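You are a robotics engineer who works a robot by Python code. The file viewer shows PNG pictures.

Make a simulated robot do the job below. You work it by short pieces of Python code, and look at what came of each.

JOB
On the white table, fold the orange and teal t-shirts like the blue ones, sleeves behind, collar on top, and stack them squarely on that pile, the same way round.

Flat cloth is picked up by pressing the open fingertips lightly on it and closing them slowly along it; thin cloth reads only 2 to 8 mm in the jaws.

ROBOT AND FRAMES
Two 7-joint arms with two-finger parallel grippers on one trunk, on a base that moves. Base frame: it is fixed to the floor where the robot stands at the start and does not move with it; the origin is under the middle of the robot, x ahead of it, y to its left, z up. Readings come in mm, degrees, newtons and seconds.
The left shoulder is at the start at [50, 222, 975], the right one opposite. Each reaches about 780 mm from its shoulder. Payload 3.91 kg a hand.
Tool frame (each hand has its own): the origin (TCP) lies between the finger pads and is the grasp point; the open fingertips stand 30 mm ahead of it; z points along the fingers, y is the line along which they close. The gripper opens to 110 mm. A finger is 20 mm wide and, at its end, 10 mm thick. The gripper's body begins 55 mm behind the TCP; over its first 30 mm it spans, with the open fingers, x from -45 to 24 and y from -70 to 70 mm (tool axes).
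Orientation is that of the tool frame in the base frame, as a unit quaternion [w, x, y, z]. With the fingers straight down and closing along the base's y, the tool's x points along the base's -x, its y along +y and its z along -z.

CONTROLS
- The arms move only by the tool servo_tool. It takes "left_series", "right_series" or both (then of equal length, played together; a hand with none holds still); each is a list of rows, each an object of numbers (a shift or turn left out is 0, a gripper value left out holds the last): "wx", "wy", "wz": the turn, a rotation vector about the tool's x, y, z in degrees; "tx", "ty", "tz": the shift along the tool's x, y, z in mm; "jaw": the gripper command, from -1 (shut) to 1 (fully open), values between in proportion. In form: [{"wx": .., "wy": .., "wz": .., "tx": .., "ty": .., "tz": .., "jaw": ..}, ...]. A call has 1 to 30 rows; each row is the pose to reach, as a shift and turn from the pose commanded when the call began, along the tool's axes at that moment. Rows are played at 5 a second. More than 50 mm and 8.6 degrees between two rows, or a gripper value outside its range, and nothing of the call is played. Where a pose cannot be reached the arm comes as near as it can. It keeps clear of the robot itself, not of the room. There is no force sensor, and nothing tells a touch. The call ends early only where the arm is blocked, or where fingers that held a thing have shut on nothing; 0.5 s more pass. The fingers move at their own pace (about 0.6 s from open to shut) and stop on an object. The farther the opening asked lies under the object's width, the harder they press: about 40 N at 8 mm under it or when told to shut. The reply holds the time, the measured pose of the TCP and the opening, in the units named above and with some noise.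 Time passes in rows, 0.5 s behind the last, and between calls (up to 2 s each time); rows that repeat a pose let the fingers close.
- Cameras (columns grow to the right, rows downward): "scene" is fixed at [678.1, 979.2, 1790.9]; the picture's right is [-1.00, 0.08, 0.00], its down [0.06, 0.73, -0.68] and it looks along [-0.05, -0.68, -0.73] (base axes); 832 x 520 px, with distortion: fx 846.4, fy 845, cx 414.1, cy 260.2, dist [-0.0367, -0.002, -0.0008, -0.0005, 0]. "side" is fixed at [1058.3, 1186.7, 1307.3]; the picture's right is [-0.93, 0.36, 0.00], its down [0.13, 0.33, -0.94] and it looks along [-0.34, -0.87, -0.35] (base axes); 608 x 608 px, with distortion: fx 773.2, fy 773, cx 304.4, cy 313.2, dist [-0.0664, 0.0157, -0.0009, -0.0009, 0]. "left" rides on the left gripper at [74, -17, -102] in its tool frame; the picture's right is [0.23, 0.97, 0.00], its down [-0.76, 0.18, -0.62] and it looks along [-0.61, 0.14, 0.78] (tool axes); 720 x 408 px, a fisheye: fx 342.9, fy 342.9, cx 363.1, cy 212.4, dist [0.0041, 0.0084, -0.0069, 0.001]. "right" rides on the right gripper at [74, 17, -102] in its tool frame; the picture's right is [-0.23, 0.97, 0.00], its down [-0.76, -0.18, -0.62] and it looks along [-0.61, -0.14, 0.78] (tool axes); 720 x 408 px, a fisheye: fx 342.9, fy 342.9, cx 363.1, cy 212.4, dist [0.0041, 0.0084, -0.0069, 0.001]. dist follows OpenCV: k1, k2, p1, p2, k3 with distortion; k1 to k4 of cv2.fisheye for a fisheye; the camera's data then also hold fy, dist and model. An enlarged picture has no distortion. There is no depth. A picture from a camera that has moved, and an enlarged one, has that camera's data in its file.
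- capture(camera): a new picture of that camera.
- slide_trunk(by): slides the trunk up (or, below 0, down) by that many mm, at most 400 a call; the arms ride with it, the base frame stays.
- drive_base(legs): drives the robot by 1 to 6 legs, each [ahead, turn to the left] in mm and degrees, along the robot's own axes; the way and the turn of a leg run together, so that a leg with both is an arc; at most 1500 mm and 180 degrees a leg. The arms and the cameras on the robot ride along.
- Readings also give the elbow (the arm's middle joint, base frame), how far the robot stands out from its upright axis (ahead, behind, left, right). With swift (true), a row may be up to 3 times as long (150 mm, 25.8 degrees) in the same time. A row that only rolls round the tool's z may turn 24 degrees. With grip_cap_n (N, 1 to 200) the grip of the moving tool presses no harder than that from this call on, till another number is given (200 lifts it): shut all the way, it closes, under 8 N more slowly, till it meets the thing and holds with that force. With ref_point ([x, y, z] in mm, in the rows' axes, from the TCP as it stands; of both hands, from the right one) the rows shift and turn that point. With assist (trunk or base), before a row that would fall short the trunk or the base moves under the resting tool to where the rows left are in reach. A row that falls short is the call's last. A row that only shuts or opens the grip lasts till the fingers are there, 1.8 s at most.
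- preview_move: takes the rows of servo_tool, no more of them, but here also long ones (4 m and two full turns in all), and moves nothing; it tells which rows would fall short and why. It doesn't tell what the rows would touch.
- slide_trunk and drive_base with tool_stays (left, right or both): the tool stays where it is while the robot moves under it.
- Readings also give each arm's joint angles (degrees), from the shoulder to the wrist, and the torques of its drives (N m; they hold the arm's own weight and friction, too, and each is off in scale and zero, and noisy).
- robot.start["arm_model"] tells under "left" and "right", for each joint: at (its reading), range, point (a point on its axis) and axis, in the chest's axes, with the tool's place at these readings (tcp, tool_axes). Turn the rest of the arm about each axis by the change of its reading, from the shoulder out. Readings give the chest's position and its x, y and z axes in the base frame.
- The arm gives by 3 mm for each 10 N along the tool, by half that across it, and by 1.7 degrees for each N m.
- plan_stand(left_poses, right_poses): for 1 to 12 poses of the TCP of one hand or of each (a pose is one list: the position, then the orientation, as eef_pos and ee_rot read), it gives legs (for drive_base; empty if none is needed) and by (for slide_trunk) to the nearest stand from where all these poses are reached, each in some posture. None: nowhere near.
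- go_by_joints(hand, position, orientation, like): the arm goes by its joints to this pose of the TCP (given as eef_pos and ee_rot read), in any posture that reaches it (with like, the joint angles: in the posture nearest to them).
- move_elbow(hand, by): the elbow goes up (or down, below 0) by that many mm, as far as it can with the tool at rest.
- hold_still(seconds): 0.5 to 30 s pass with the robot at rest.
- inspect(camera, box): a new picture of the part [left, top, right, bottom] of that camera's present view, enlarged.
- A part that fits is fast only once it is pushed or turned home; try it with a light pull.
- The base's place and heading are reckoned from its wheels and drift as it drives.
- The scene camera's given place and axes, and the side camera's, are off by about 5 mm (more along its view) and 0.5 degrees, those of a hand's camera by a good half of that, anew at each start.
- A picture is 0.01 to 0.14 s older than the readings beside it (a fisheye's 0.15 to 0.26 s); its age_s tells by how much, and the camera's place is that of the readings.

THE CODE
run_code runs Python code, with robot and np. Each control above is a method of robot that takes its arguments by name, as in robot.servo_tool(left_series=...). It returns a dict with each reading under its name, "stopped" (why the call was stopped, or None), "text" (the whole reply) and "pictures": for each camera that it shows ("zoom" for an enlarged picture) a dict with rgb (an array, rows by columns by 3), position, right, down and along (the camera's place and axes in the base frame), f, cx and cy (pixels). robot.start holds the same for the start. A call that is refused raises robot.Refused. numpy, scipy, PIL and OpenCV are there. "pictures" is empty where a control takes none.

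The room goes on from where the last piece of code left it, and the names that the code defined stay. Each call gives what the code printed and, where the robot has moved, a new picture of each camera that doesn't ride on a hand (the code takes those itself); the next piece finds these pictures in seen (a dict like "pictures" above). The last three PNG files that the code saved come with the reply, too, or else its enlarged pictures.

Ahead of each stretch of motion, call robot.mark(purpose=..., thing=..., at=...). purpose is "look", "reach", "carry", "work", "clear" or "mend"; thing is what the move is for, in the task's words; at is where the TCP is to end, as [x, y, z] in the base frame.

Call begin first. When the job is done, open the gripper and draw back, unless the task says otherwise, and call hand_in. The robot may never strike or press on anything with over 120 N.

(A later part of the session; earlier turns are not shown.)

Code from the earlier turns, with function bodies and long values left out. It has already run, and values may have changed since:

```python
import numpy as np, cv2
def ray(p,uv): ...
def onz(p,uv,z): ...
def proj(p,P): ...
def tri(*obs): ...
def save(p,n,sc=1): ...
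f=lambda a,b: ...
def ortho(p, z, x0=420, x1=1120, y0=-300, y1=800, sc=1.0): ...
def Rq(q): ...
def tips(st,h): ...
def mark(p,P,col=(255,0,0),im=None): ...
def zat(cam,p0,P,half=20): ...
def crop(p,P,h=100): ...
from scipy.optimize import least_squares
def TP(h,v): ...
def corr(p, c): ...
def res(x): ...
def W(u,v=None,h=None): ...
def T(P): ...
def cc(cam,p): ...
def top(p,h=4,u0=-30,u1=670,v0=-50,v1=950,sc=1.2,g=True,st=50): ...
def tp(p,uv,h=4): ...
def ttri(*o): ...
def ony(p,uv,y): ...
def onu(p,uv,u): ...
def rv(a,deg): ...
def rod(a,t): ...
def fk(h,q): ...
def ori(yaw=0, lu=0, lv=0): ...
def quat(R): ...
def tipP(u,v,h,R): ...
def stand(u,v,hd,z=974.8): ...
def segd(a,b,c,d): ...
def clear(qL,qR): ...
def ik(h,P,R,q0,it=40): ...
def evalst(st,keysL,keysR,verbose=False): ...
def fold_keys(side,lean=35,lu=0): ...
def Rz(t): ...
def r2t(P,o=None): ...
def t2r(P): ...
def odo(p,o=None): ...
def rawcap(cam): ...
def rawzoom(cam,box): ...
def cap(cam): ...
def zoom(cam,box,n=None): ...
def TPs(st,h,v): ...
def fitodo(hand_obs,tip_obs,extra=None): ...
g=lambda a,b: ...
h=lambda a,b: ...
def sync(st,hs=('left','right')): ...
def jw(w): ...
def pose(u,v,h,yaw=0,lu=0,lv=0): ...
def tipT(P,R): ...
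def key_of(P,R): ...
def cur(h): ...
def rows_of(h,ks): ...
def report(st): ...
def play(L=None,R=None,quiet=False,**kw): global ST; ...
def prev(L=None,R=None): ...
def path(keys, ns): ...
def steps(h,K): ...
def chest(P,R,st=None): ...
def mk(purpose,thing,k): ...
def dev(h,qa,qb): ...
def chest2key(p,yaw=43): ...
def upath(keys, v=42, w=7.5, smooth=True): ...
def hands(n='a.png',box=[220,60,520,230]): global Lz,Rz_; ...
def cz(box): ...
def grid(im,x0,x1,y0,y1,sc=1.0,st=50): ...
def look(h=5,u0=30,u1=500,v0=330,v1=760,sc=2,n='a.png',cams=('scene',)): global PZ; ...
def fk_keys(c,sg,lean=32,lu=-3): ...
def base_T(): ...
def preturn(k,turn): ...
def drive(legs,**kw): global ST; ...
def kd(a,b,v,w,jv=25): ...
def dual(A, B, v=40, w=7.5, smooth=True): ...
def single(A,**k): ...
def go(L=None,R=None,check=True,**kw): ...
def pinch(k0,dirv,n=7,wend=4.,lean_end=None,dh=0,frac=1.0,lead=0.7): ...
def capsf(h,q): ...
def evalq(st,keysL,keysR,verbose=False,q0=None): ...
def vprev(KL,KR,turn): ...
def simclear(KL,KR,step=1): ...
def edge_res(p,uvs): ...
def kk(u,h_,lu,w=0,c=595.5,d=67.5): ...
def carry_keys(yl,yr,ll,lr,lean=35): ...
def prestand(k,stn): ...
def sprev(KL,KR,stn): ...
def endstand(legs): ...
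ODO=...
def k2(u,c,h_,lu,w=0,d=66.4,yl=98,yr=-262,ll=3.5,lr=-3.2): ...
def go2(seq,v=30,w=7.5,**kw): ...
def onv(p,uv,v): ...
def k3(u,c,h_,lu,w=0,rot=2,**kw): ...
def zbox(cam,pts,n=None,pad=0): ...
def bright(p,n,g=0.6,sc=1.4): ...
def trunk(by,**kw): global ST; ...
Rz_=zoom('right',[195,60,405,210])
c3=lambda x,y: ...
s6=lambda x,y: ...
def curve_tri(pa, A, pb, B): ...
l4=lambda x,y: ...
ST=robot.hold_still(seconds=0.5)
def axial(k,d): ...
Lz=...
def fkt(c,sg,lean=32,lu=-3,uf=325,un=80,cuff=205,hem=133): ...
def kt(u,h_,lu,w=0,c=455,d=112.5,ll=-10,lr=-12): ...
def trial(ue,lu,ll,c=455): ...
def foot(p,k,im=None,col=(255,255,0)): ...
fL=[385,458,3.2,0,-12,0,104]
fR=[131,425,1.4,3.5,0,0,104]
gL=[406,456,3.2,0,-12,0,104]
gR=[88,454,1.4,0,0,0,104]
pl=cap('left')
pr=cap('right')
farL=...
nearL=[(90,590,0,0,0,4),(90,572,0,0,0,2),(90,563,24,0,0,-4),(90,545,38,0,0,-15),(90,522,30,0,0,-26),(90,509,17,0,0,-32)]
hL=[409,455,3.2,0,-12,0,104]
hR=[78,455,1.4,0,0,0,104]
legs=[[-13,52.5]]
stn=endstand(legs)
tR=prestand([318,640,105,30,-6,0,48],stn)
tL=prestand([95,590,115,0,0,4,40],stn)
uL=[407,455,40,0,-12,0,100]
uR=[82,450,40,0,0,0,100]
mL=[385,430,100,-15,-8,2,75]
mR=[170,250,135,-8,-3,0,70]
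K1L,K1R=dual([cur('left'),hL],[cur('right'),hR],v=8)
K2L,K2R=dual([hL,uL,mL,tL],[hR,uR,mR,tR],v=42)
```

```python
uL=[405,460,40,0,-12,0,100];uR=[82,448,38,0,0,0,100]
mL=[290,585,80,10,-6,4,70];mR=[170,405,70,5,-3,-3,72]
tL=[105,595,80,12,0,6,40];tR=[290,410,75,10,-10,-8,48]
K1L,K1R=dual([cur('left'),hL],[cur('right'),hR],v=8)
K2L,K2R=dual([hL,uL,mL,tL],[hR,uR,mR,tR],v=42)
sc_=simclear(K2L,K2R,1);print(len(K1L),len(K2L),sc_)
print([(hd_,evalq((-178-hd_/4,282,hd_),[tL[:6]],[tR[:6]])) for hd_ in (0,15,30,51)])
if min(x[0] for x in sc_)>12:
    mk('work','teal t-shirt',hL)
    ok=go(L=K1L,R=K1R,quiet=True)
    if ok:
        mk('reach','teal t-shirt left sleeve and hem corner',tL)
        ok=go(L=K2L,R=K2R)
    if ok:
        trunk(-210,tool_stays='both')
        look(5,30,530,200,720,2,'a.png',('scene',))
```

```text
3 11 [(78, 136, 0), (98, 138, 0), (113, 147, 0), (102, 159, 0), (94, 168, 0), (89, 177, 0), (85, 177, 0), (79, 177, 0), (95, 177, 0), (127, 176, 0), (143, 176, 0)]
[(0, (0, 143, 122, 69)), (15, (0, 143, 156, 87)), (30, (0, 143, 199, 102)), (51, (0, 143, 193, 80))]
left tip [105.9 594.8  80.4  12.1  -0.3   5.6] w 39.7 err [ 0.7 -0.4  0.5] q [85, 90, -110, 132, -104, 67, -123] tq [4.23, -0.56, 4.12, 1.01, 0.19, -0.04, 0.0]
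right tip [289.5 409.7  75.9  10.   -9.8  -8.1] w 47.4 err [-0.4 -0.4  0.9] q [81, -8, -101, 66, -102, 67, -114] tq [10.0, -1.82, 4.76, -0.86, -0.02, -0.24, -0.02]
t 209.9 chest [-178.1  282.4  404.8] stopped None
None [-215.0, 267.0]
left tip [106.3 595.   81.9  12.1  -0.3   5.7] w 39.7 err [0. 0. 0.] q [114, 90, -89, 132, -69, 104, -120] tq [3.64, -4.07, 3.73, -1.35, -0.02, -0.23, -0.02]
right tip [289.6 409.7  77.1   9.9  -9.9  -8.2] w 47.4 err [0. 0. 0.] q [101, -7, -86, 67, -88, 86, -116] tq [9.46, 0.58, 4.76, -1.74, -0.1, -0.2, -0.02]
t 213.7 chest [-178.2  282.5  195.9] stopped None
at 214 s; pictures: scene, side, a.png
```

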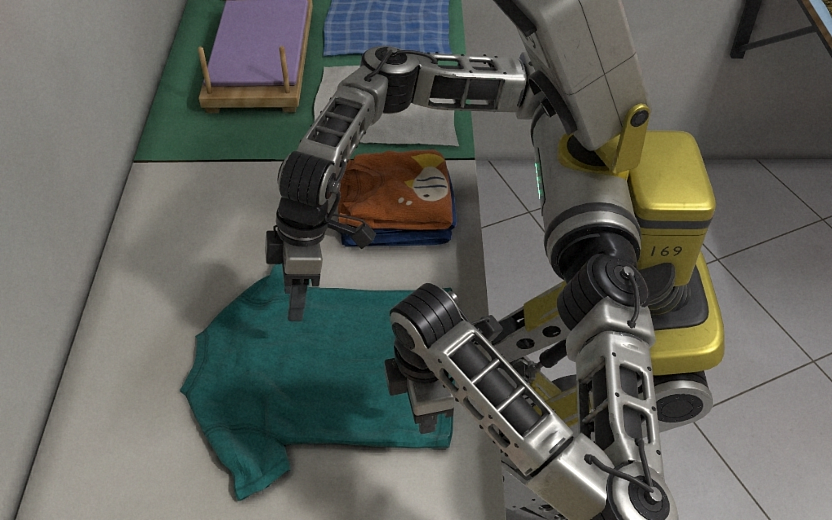

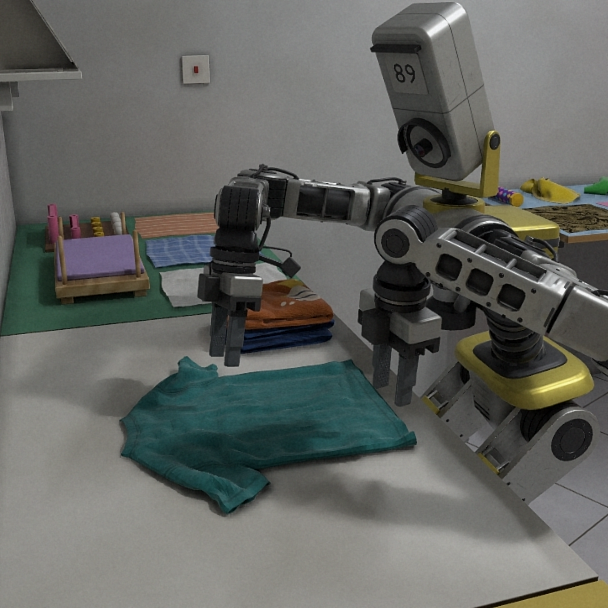

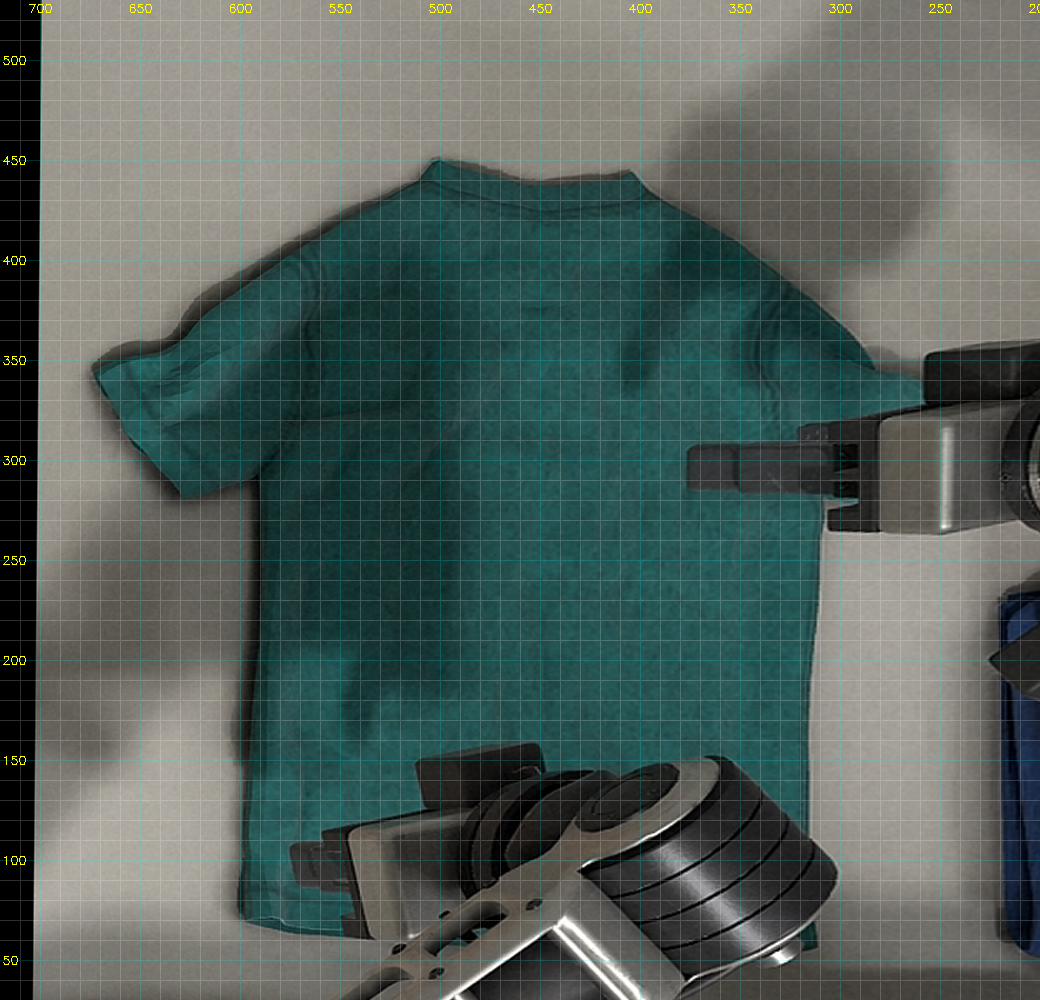

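```python
PB={'left':cap('left'),'right':cap('right')}
Zflat=zbox('scene',[(30,200,0),(500,700,0),(30,700,0),(500,200,0)])
mk('reach','teal t-shirt left sleeve and hem corner',cur('left'))
drive([[-13,52.5]],tool_stays='both')
PA={'left':rawcap('left'),'right':rawcap('right')}
save(np.vstack([np.hstack([PB[x]['rgb'],PA[x]['rgb']]) for x in PB]),'a.png')
print(base_T())
```

```text
[300.7, 90.2, 47.7] None []
left tip [101.5 599.   80.8  13.1  -0.5   5.9] w 39.7 err [0. 0. 0.] q [104, 9, -88, 79, -72, 94, -147] tq [12.72, -0.19, 5.26, -1.49, 0.11, -0.08, 0.07]
right tip [287.2 417.4  75.9  10.8  -9.8  -8.3] w 47.4 err [0. 0. 0.] q [102, 68, -84, 120, -89, 97, -88] tq [6.71, -2.17, 4.71, -2.92, -0.11, 0.04, 0.01]
t 221.8 chest [-189.5  277.6  193.6] stopped None
(array([-189.5,  277.6,  193.6]), np.float64(51.81882344440886))
at 222 s; pictures: scene, side, a.png
```

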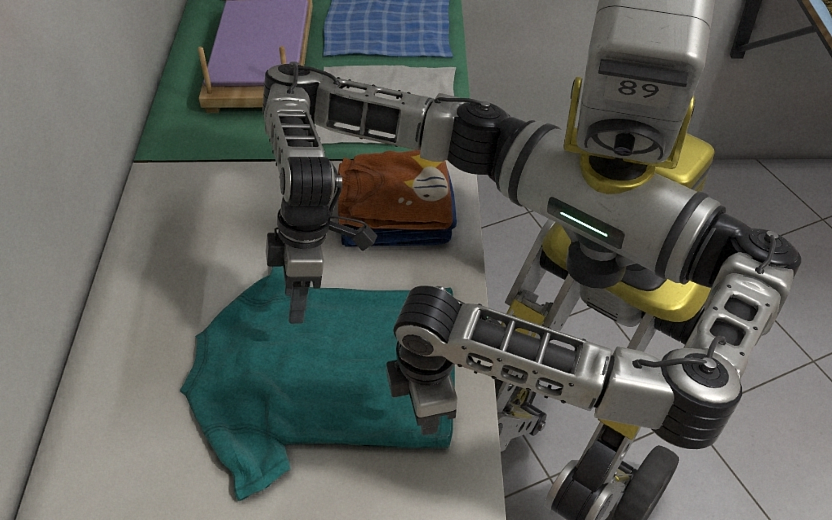

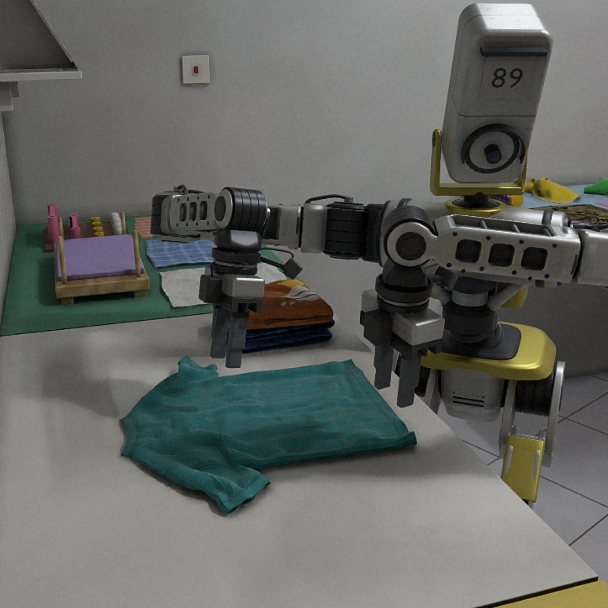

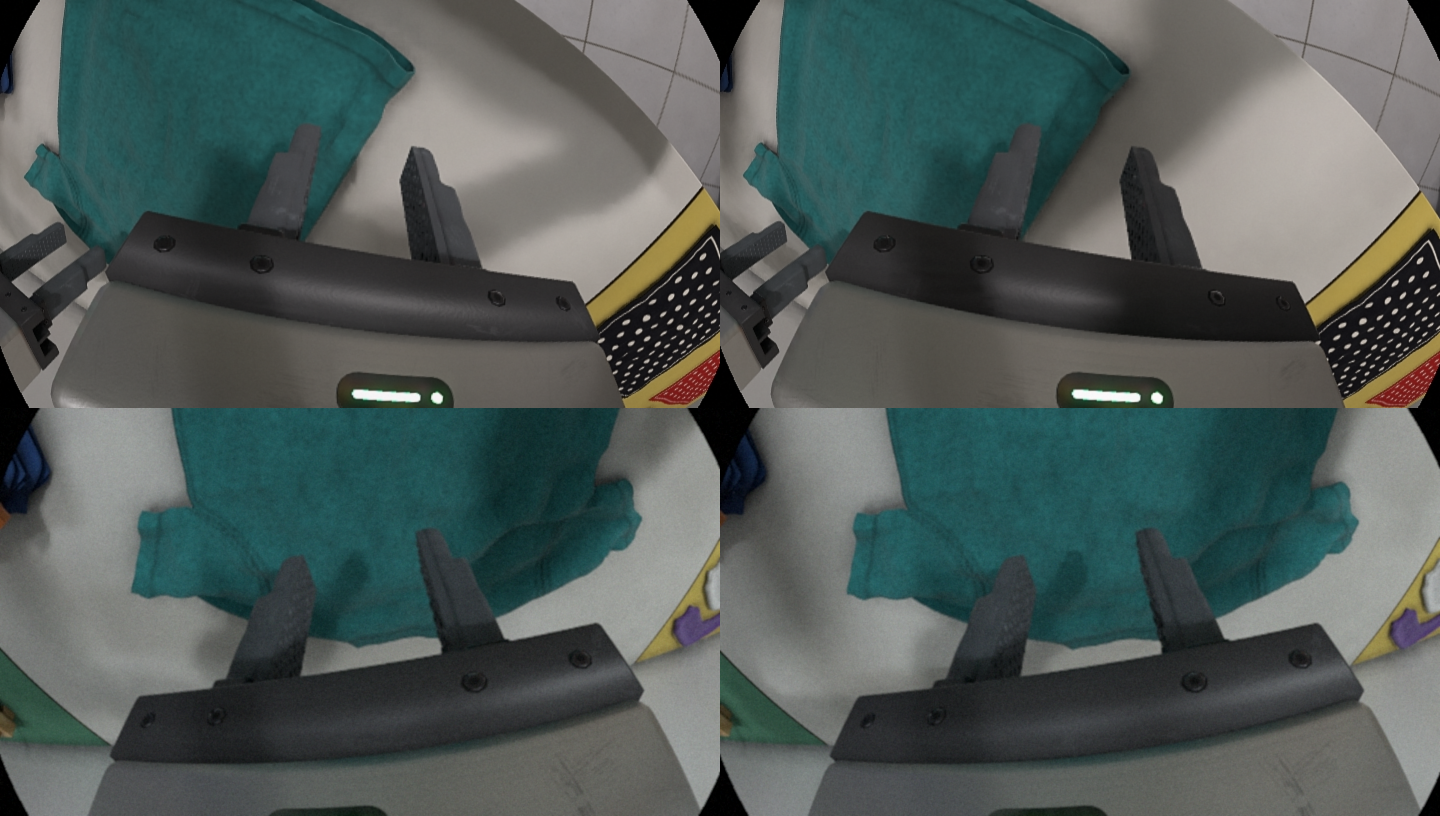

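```python
def tealmask(im):
    im=cv2.GaussianBlur(im,(0,0),0.8).astype(np.float32)
    return ((im[...,1]-im[...,0])/(im[...,1]+im[...,0]+8))
def contour(p,hh=4,thr=0.2):
    m=tealmask(p['rgb']);im=cv2.GaussianBlur(p['rgb'],(0,0),0.8).astype(np.float32)
    m[im[...,2]<0.8*im[...,1]]=0;m[im[...,2]>1.25*im[...,1]]=0
    b=cv2.resize(m,None,fx=3,fy=3,interpolation=cv2.INTER_LINEAR)>thr
    cs,_=cv2.findContours(b.astype(np.uint8),cv2.RETR_EXTERNAL,cv2.CHAIN_APPROX_NONE)
    c=np.vstack([x[:,0,:] for x in cs if len(x)>300])[::4];uv=(c+0.5)/3-0.5
    H,Wd=m.shape;k=(uv[:,0]>3)&(uv[:,0]<Wd-4)&(uv[:,1]>3)&(uv[:,1]<H-4);uv=uv[k]
    # keep only edges against the bright table
    br=cv2.dilate(im.min(2),np.ones((7,7)));lim=0.62*np.percentile(im.min(2),85)
    return uv[br[np.round(uv[:,1]).astype(int),np.round(uv[:,0]).astype(int)]>lim]
from scipy.spatial import cKDTree
def refit(PB,PA,hh=4):
    data=[]
    for x in PB:
        A_=tp(PB[x],contour(PB[x]),hh)[:,:2];uvb=contour(PA[x]);data.append((x,A_,cKDTree(A_),uvb))
    o=ODO.copy()
    for it in range(25):
        sel=[]
        for x,A_,tr,uvb in data:
            B_=tp(odo(PA[x],o),uvb,hh)[:,:2];d_,j_=tr.query(B_);k_=(d_<(14 if it<10 else 4))&(np.linalg.norm(B_-T(odo(PA[x],o)['position'])[:2],axis=1)<330)
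            nn=[]
            for j in j_[k_]:
                Q=A_[tr.query(A_[j],7)[1]];nn.append(np.linalg.svd(Q-Q.mean(0))[2][1])
            sel.append((x,uvb[k_],A_[j_[k_]],np.array(nn)))
        fn=lambda o_:np.concatenate([((tp(odo(PA[x],o_),uv_,hh)[:,:2]-A_)*n_).sum(1) for x,uv_,A_,n_ in sel if len(uv_)])
        r_=least_squares(fn,o,x_scale=[1,1,0.002],loss='soft_l1',f_scale=0.5);dd=np.abs(r_.x-o)[:2].max();o=r_.x
        if it>10 and dd<0.02: break
    print('odo',o[:2].round(1),np.degrees(o[2]).round(2),'n',[len(x[1]) for x in sel],'rms',np.sqrt(np.mean(fn(o)**2)).round(2));return o
print(ODO);ODOn=refit(PB,PA)
ODO=ODOn;print(cur('left'),cur('right'),base_T())
# compare against the scene camera
cs_=tp(Zflat,contour(Zflat),4)
import matplotlib
```

```text
[ 7.8  5.7 -0. ]
odo [9.7 4.5] -0.52 n [146, 477] rms 0.57
[104.3 596.   80.8  12.7  -0.5   5.9  40. ] [288.7 413.   75.9  10.4  -9.9  -8.3  48. ] (array([-189. ,  276.7,  193.6]), np.float64(51.41150141502373))
Traceback (most recent call last):
  File "code115", line 36, in <module>
    import matplotlib
ModuleNotFoundError: No module named 'matplotlib'
at 222 s; pictures: none, as the robot has not moved
```

```python
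gR=[320,651,1.5,31,-5,3.5,48];gL=[89,591.5,0.5,0,0,4,40]
pR=list(gR);pR[2]=34;pL=list(gL);pL[2]=30
mk('reach','teal t-shirt left sleeve and hem corner',pR)
ok=go2([([94,593,52,5,0,5,40],[312,580,66,25,-7,0,48]),(pL,pR)],v=42)
hands('a.png',[200,20,540,250])
save(np.hstack([foot(Lz,gL),foot(Rz_,gR)]),'a.png')
def overlay(p,ref,im=None,hh=4):
    return mark(p,W(np.c_[ref[:,:2],np.full(len(ref),hh)]),(255,0,0),bright(p,None) if im is None else im)
save(np.hstack([overlay(Lz,cs_[::3]),overlay(Rz_,cs_[::3])]),'b.png')
```

```text
7 rows; clearance 71 194
left tip [ 88.8 591.5  29.6  -0.2   0.3   3.8] w 39.7 err [-0.  -0.1 -0.4] q [99, 12, -91, 87, -78, 90, -156] tq [12.35, 0.21, 5.51, -0.93, 0.11, -0.06, 0.07]
right tip [319.4 650.6  33.8  31.   -4.9   3.5] w 47.4 err [-0.6 -0.4 -0.2] q [96, 10, -90, 38, -93, 98, -133] tq [12.45, -0.52, 3.14, -1.46, -0.1, -0.03, 0.01]
t 223.7 chest [-189.   276.6  193.6] stopped None
at 224 s; pictures: scene, side, a.png, b.png
```

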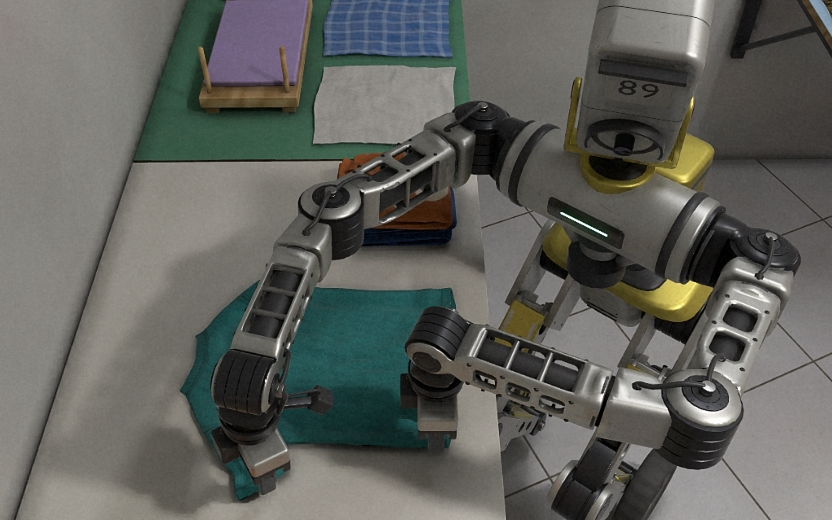

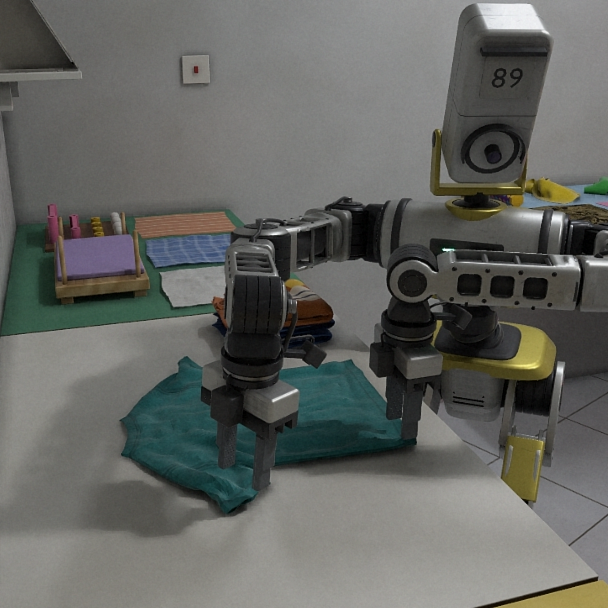

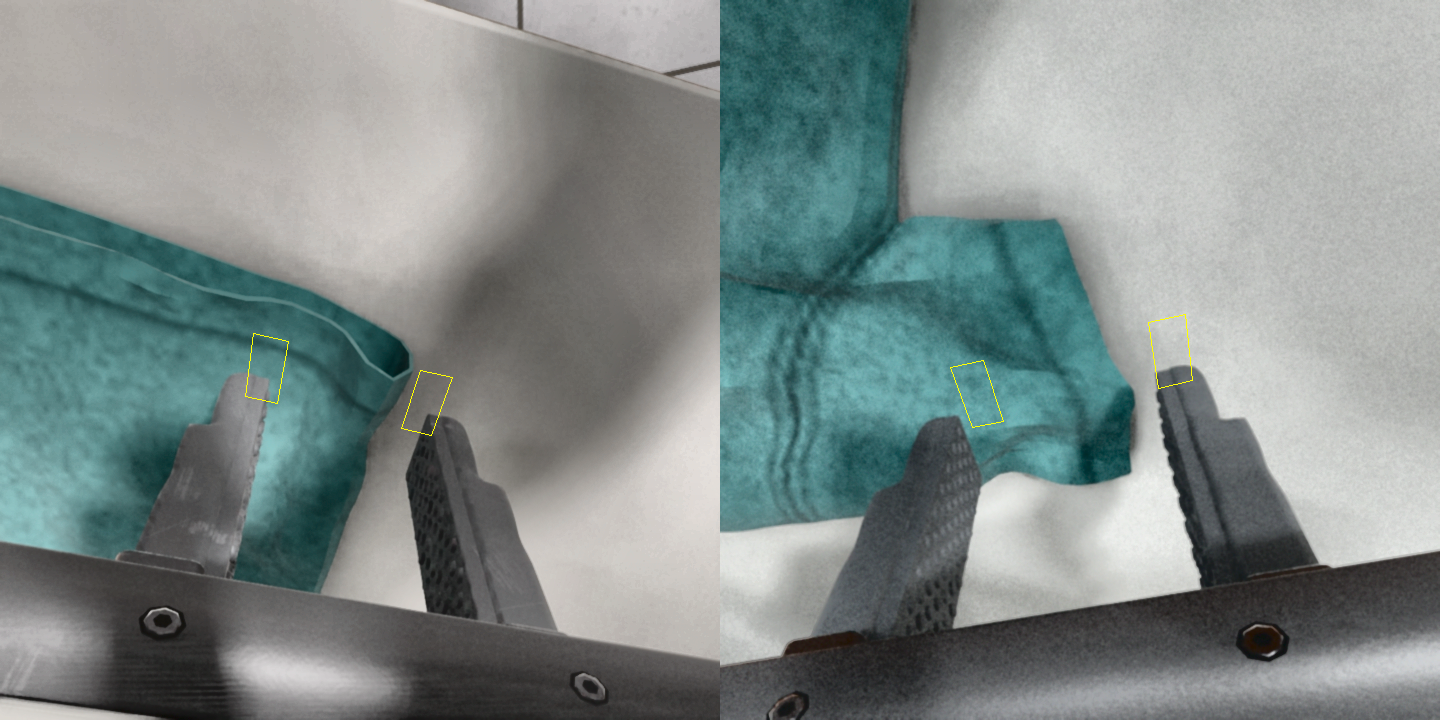

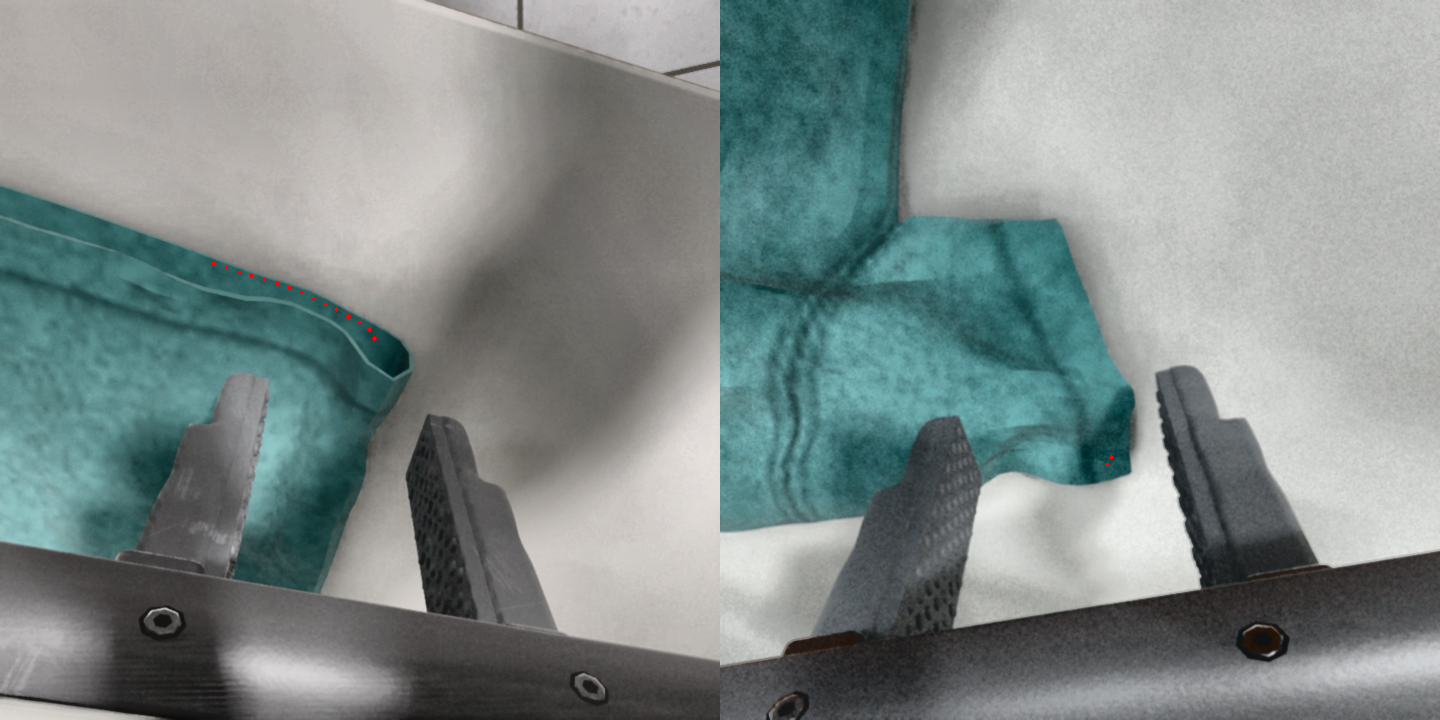

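```python
print(cur('left'),cur('right'),ST['time_s'])
print('hem corner',tp(Lz,(411,365),6),'edge',tp(Lz,(366,470),6),'cuff',tp(Rz_,(1100-720,340),6),'body edge',tp(Rz_,(900-720,120),6))
gR=[319.5,652,1.8,31,-5,3.5,48];gL=[89,595.5,0.7,0,0,4,40]
KL,KR=dual([cur('left'),gL],[cur('right'),gR],v=18)
PL=pinch(gL,(0,-1),7,lean_end=(0,2),dh=-0.3);PR=pinch(gR,(0.515,-0.857),7,lean_end=(-4,1.7),dh=-0.3)
mk('reach','teal t-shirt left sleeve and hem corner',PR[-1])
ok=go(L=np.vstack([KL,PL]),R=np.vstack([KR,PR]))
hands('a.png',[200,20,540,250])
```

```text
[ 89.  591.5  30.    0.    0.    4.   40. ] [320.  651.   34.   31.   -5.    3.5  48. ] 223.7
hem corner [[ 75.5 607.4   6. ]] edge [[112.8 603.7   6. ]] cuff [[305.5 654.7   6. ]] body edge [[272.9 595.7   6. ]]
left tip [ 88.5 578.7   3.1   0.1  -0.3   1.9] w 3.5 err [-0.7  1.1  2.7] q [97, 10, -93, 91, -82, 87, -152] tq [9.67, -1.6, 3.64, 0.0, 0.23, -0.25, 0.09]
right tip [329.8 633.1   3.2  30.9  -4.    1.7] w 3.2 err [-1.   0.   1.7] q [93, 18, -89, 48, -93, 94, -130] tq [10.75, -0.27, 2.53, -1.58, -0.08, 0.27, 0.02]
t 225.9 chest [-189.5  276.3  193.7] stopped None
at 226 s; pictures: scene, side, a.png
```

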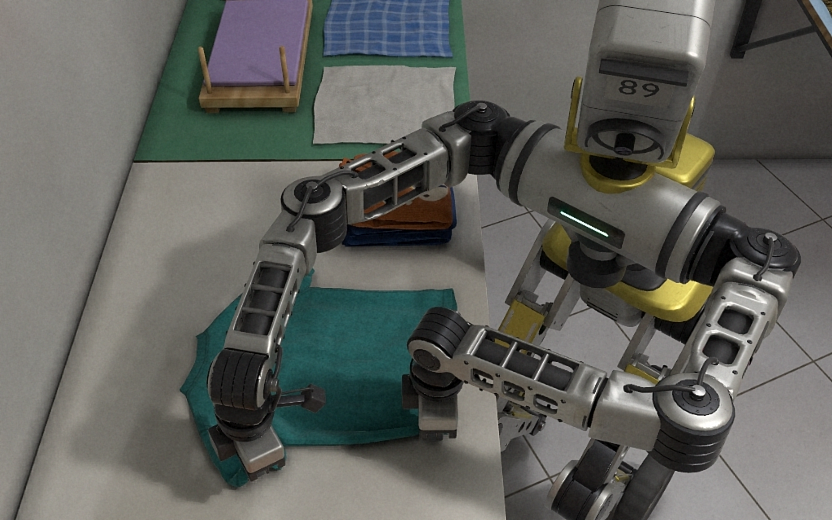

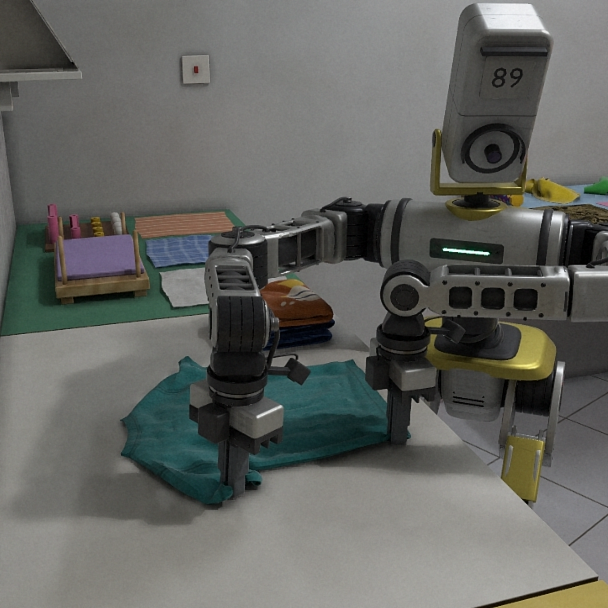

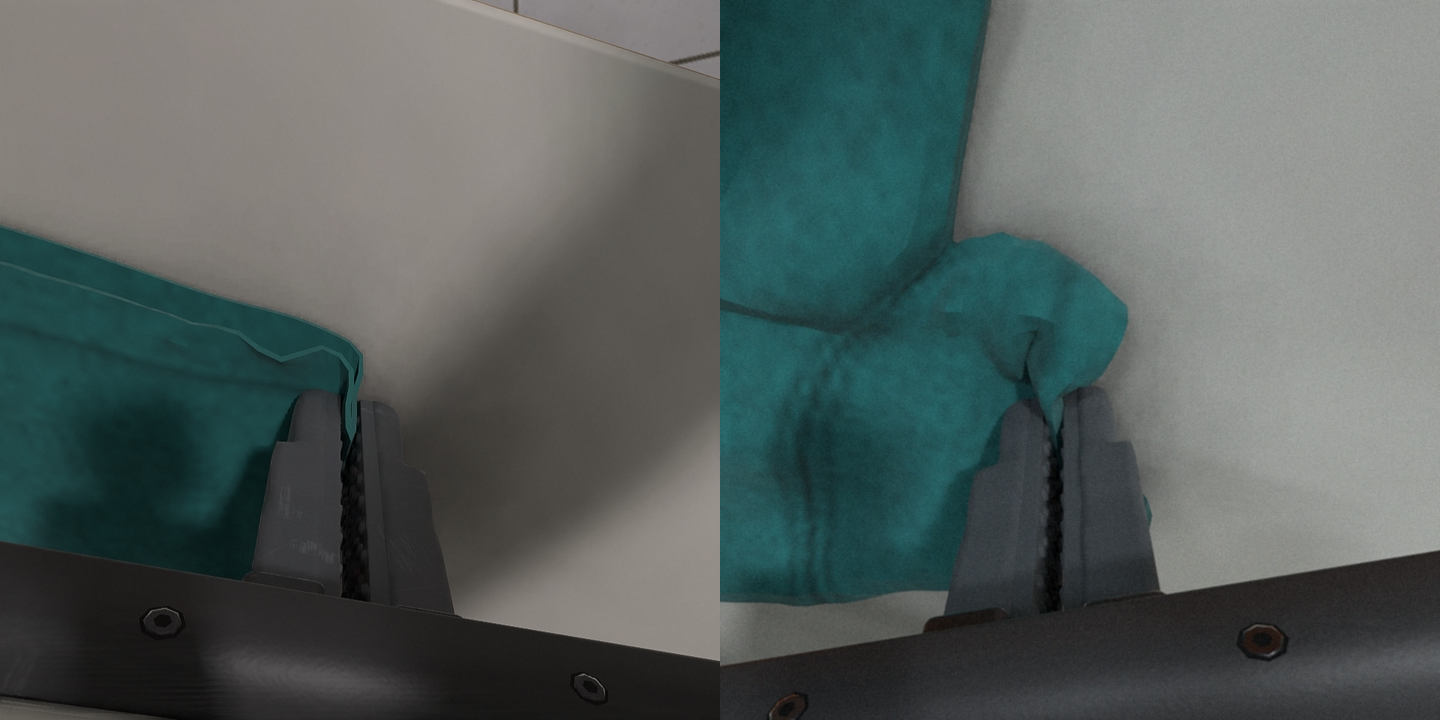

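```python
seq=[([89,575,12,0,0,0,0],[331,624,28,27,-4,-1,0]),
     ([89,568,24,0,0,-6,0],[332,598,60,17,-4,-7,0]),
     ([89,551,35,0,0,-16,0],[333,548,82,0,-3,-16,0]),
     ([89,529,30,0,0,-26,0],[333,494,60,-16,-3,-26,0]),
     ([89,514,18,0,0,-32,0],[333,463,23,-26,-3,-32,0])]
mk('work','teal t-shirt left side',seq[-1][1])
ok=go2(seq,v=24)
look(8,30,480,280,660,2.2,'a.png',('scene',))
hands('b.png',[140,0,600,300])
bright(zbox('side',[(30,280,0),(480,640,0),(30,640,0),(480,280,60)]),'c.png',sc=1.6)
```

```text
12 rows; clearance 93 121
left tip [ 88.6 513.8  18.3   0.    0.1 -32. ] w 3.2 err [-0.3 -0.2  0.3] q [109, -14, -101, 95, -91, 99, -125] tq [10.0, 1.79, 4.56, -2.08, -0.37, 0.47, 0.05]
right tip [332.5 463.   22.7 -25.9  -3.1 -31.8] w 3.2 err [-0.6  0.1 -0.2] q [84, 78, -80, 115, -92, 62, -66] tq [6.64, 0.0, 5.88, -1.85, 0.04, -0.45, -0.02]
t 228.8 chest [-189.   276.7  194. ] stopped None
at 229 s; pictures: scene, side, a.png, b.png, c.png
```

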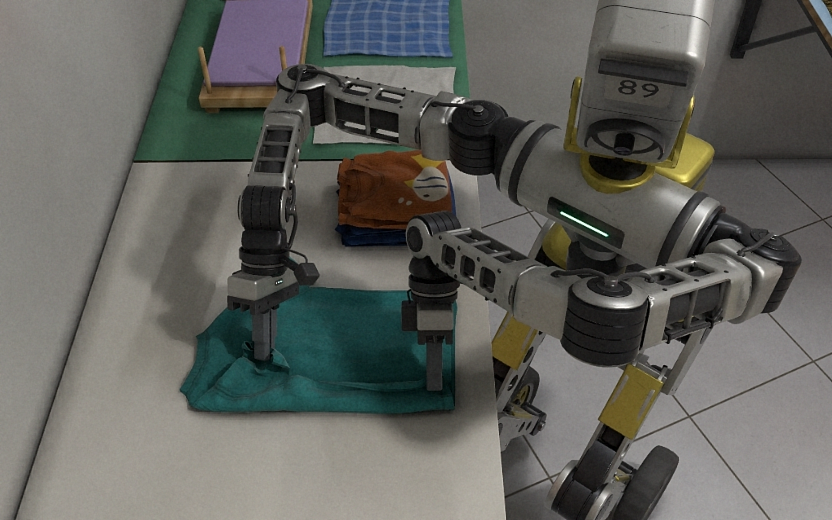

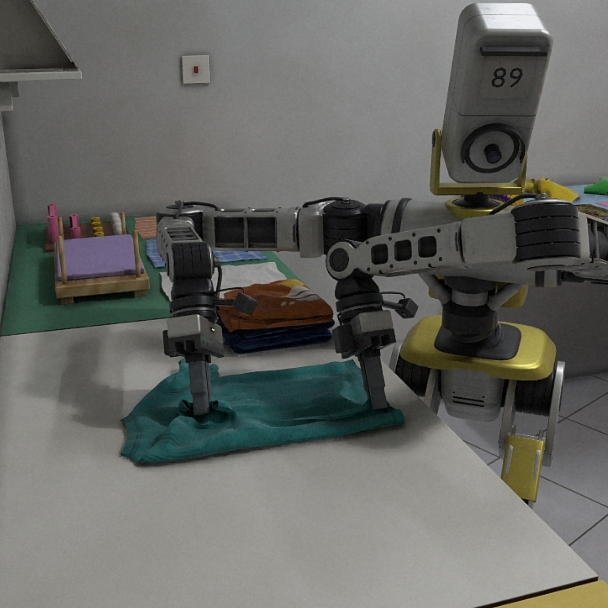

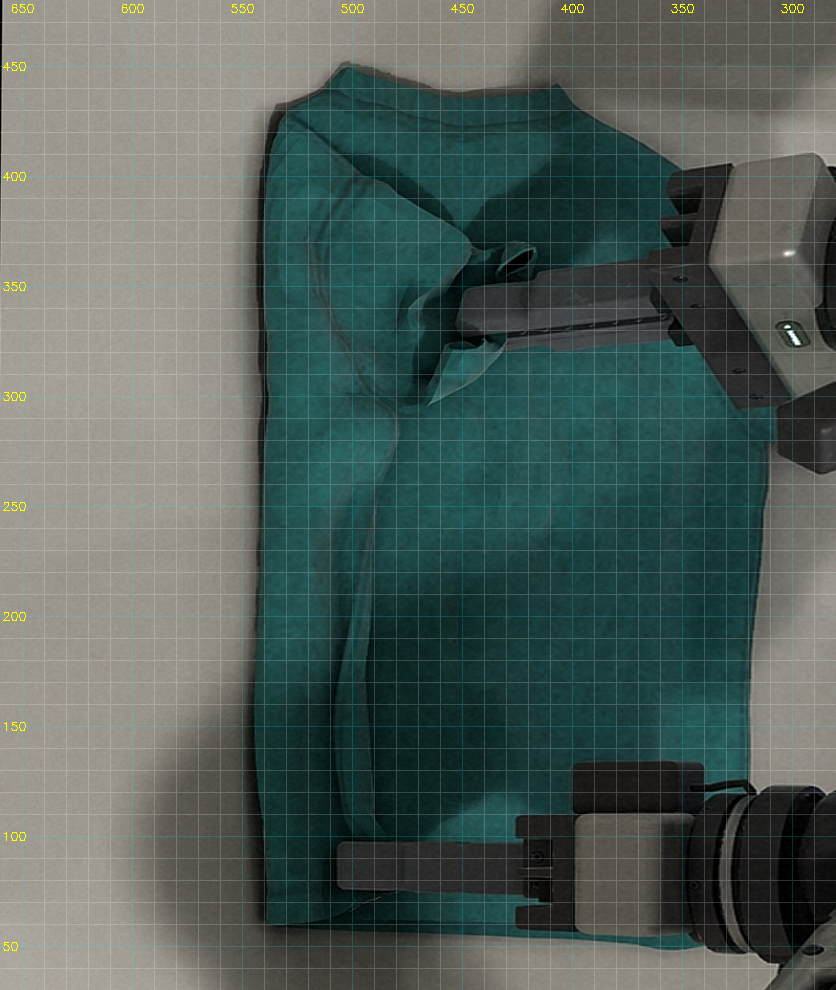

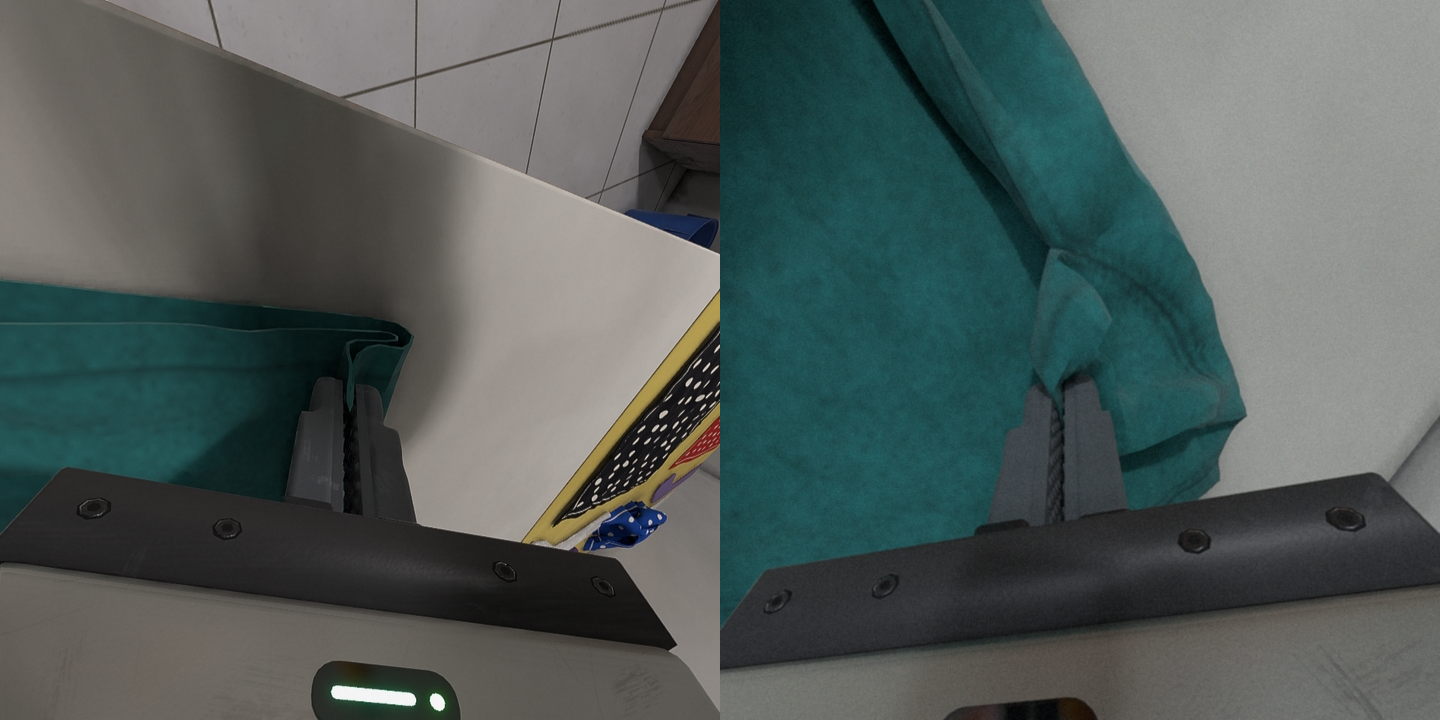

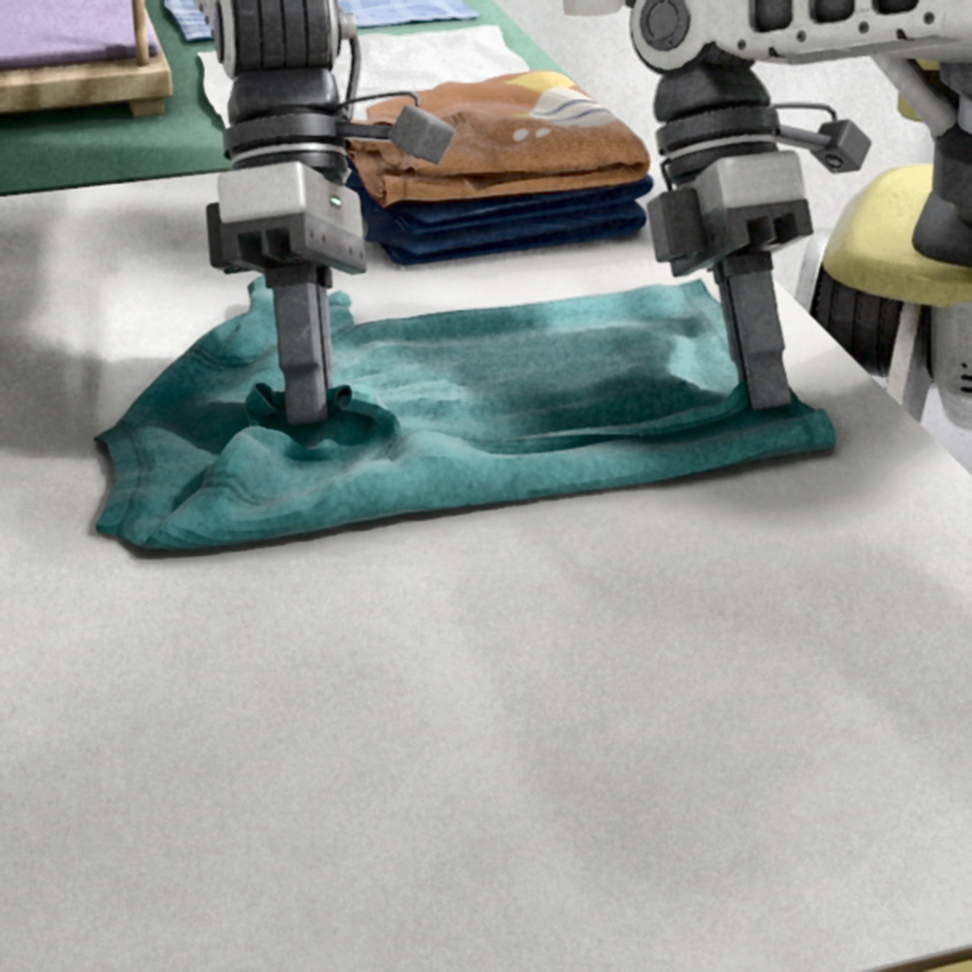

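```python
eL=[89,509,16,0,0,-33,0];eR=[332,451,20,-26,-3,-33,0]
K1L,K1R=dual([cur('left'),eL],[cur('right'),eR],v=10)
oL=eL[:6]+[20];oR=eR[:6]+[20]
wL=[89,487,17,0,0,-31,20];wR=[324,428,20,-26,-3,-31,20]
uL=[89,462,42,0,0,-22,26];uR=[320,398,46,-26,-3,-22,28]
K2L,K2R=dual([oL,wL,uL],[oR,wR,uR],v=18)
mk('work','teal t-shirt left side',eR)
ok=go(L=K1L,R=K1R,quiet=True)
if ok:
    mk('clear','teal t-shirt left side',uR)
    ok=go(L=np.vstack([[oL],K2L]),R=np.vstack([[oR],K2R]))
look(8,30,480,230,610,2.2,'a.png',('scene',))
pl=cap('left');pr=cap('right');save(np.vstack([bright(pl,None),bright(pr,None)]),'b.png',1.5)
bright(zbox('side',[(30,280,0),(480,640,0),(30,640,0),(480,280,60)]),'c.png',sc=1.6)
```

```text
left tip [ 88.9 462.1  42.   -0.1   0.1 -22.3] w 26.2 err [-0.1  0.  -0. ] q [109, -15, -93, 94, -85, 100, -125] tq [8.99, 1.79, 4.85, -1.73, -0.23, 0.25, 0.04]
right tip [319.7 397.9  46.  -26.   -3.4 -21.8] w 29.1 err [-0.5 -0.   0. ] q [88, 84, -76, 120, -87, 78, -66] tq [5.71, 0.07, 4.97, -1.58, 0.01, -0.43, -0.03]
t 231.9 chest [-189.1  276.7  194. ] stopped None
at 232 s; pictures: scene, side, a.png, b.png, c.png
```

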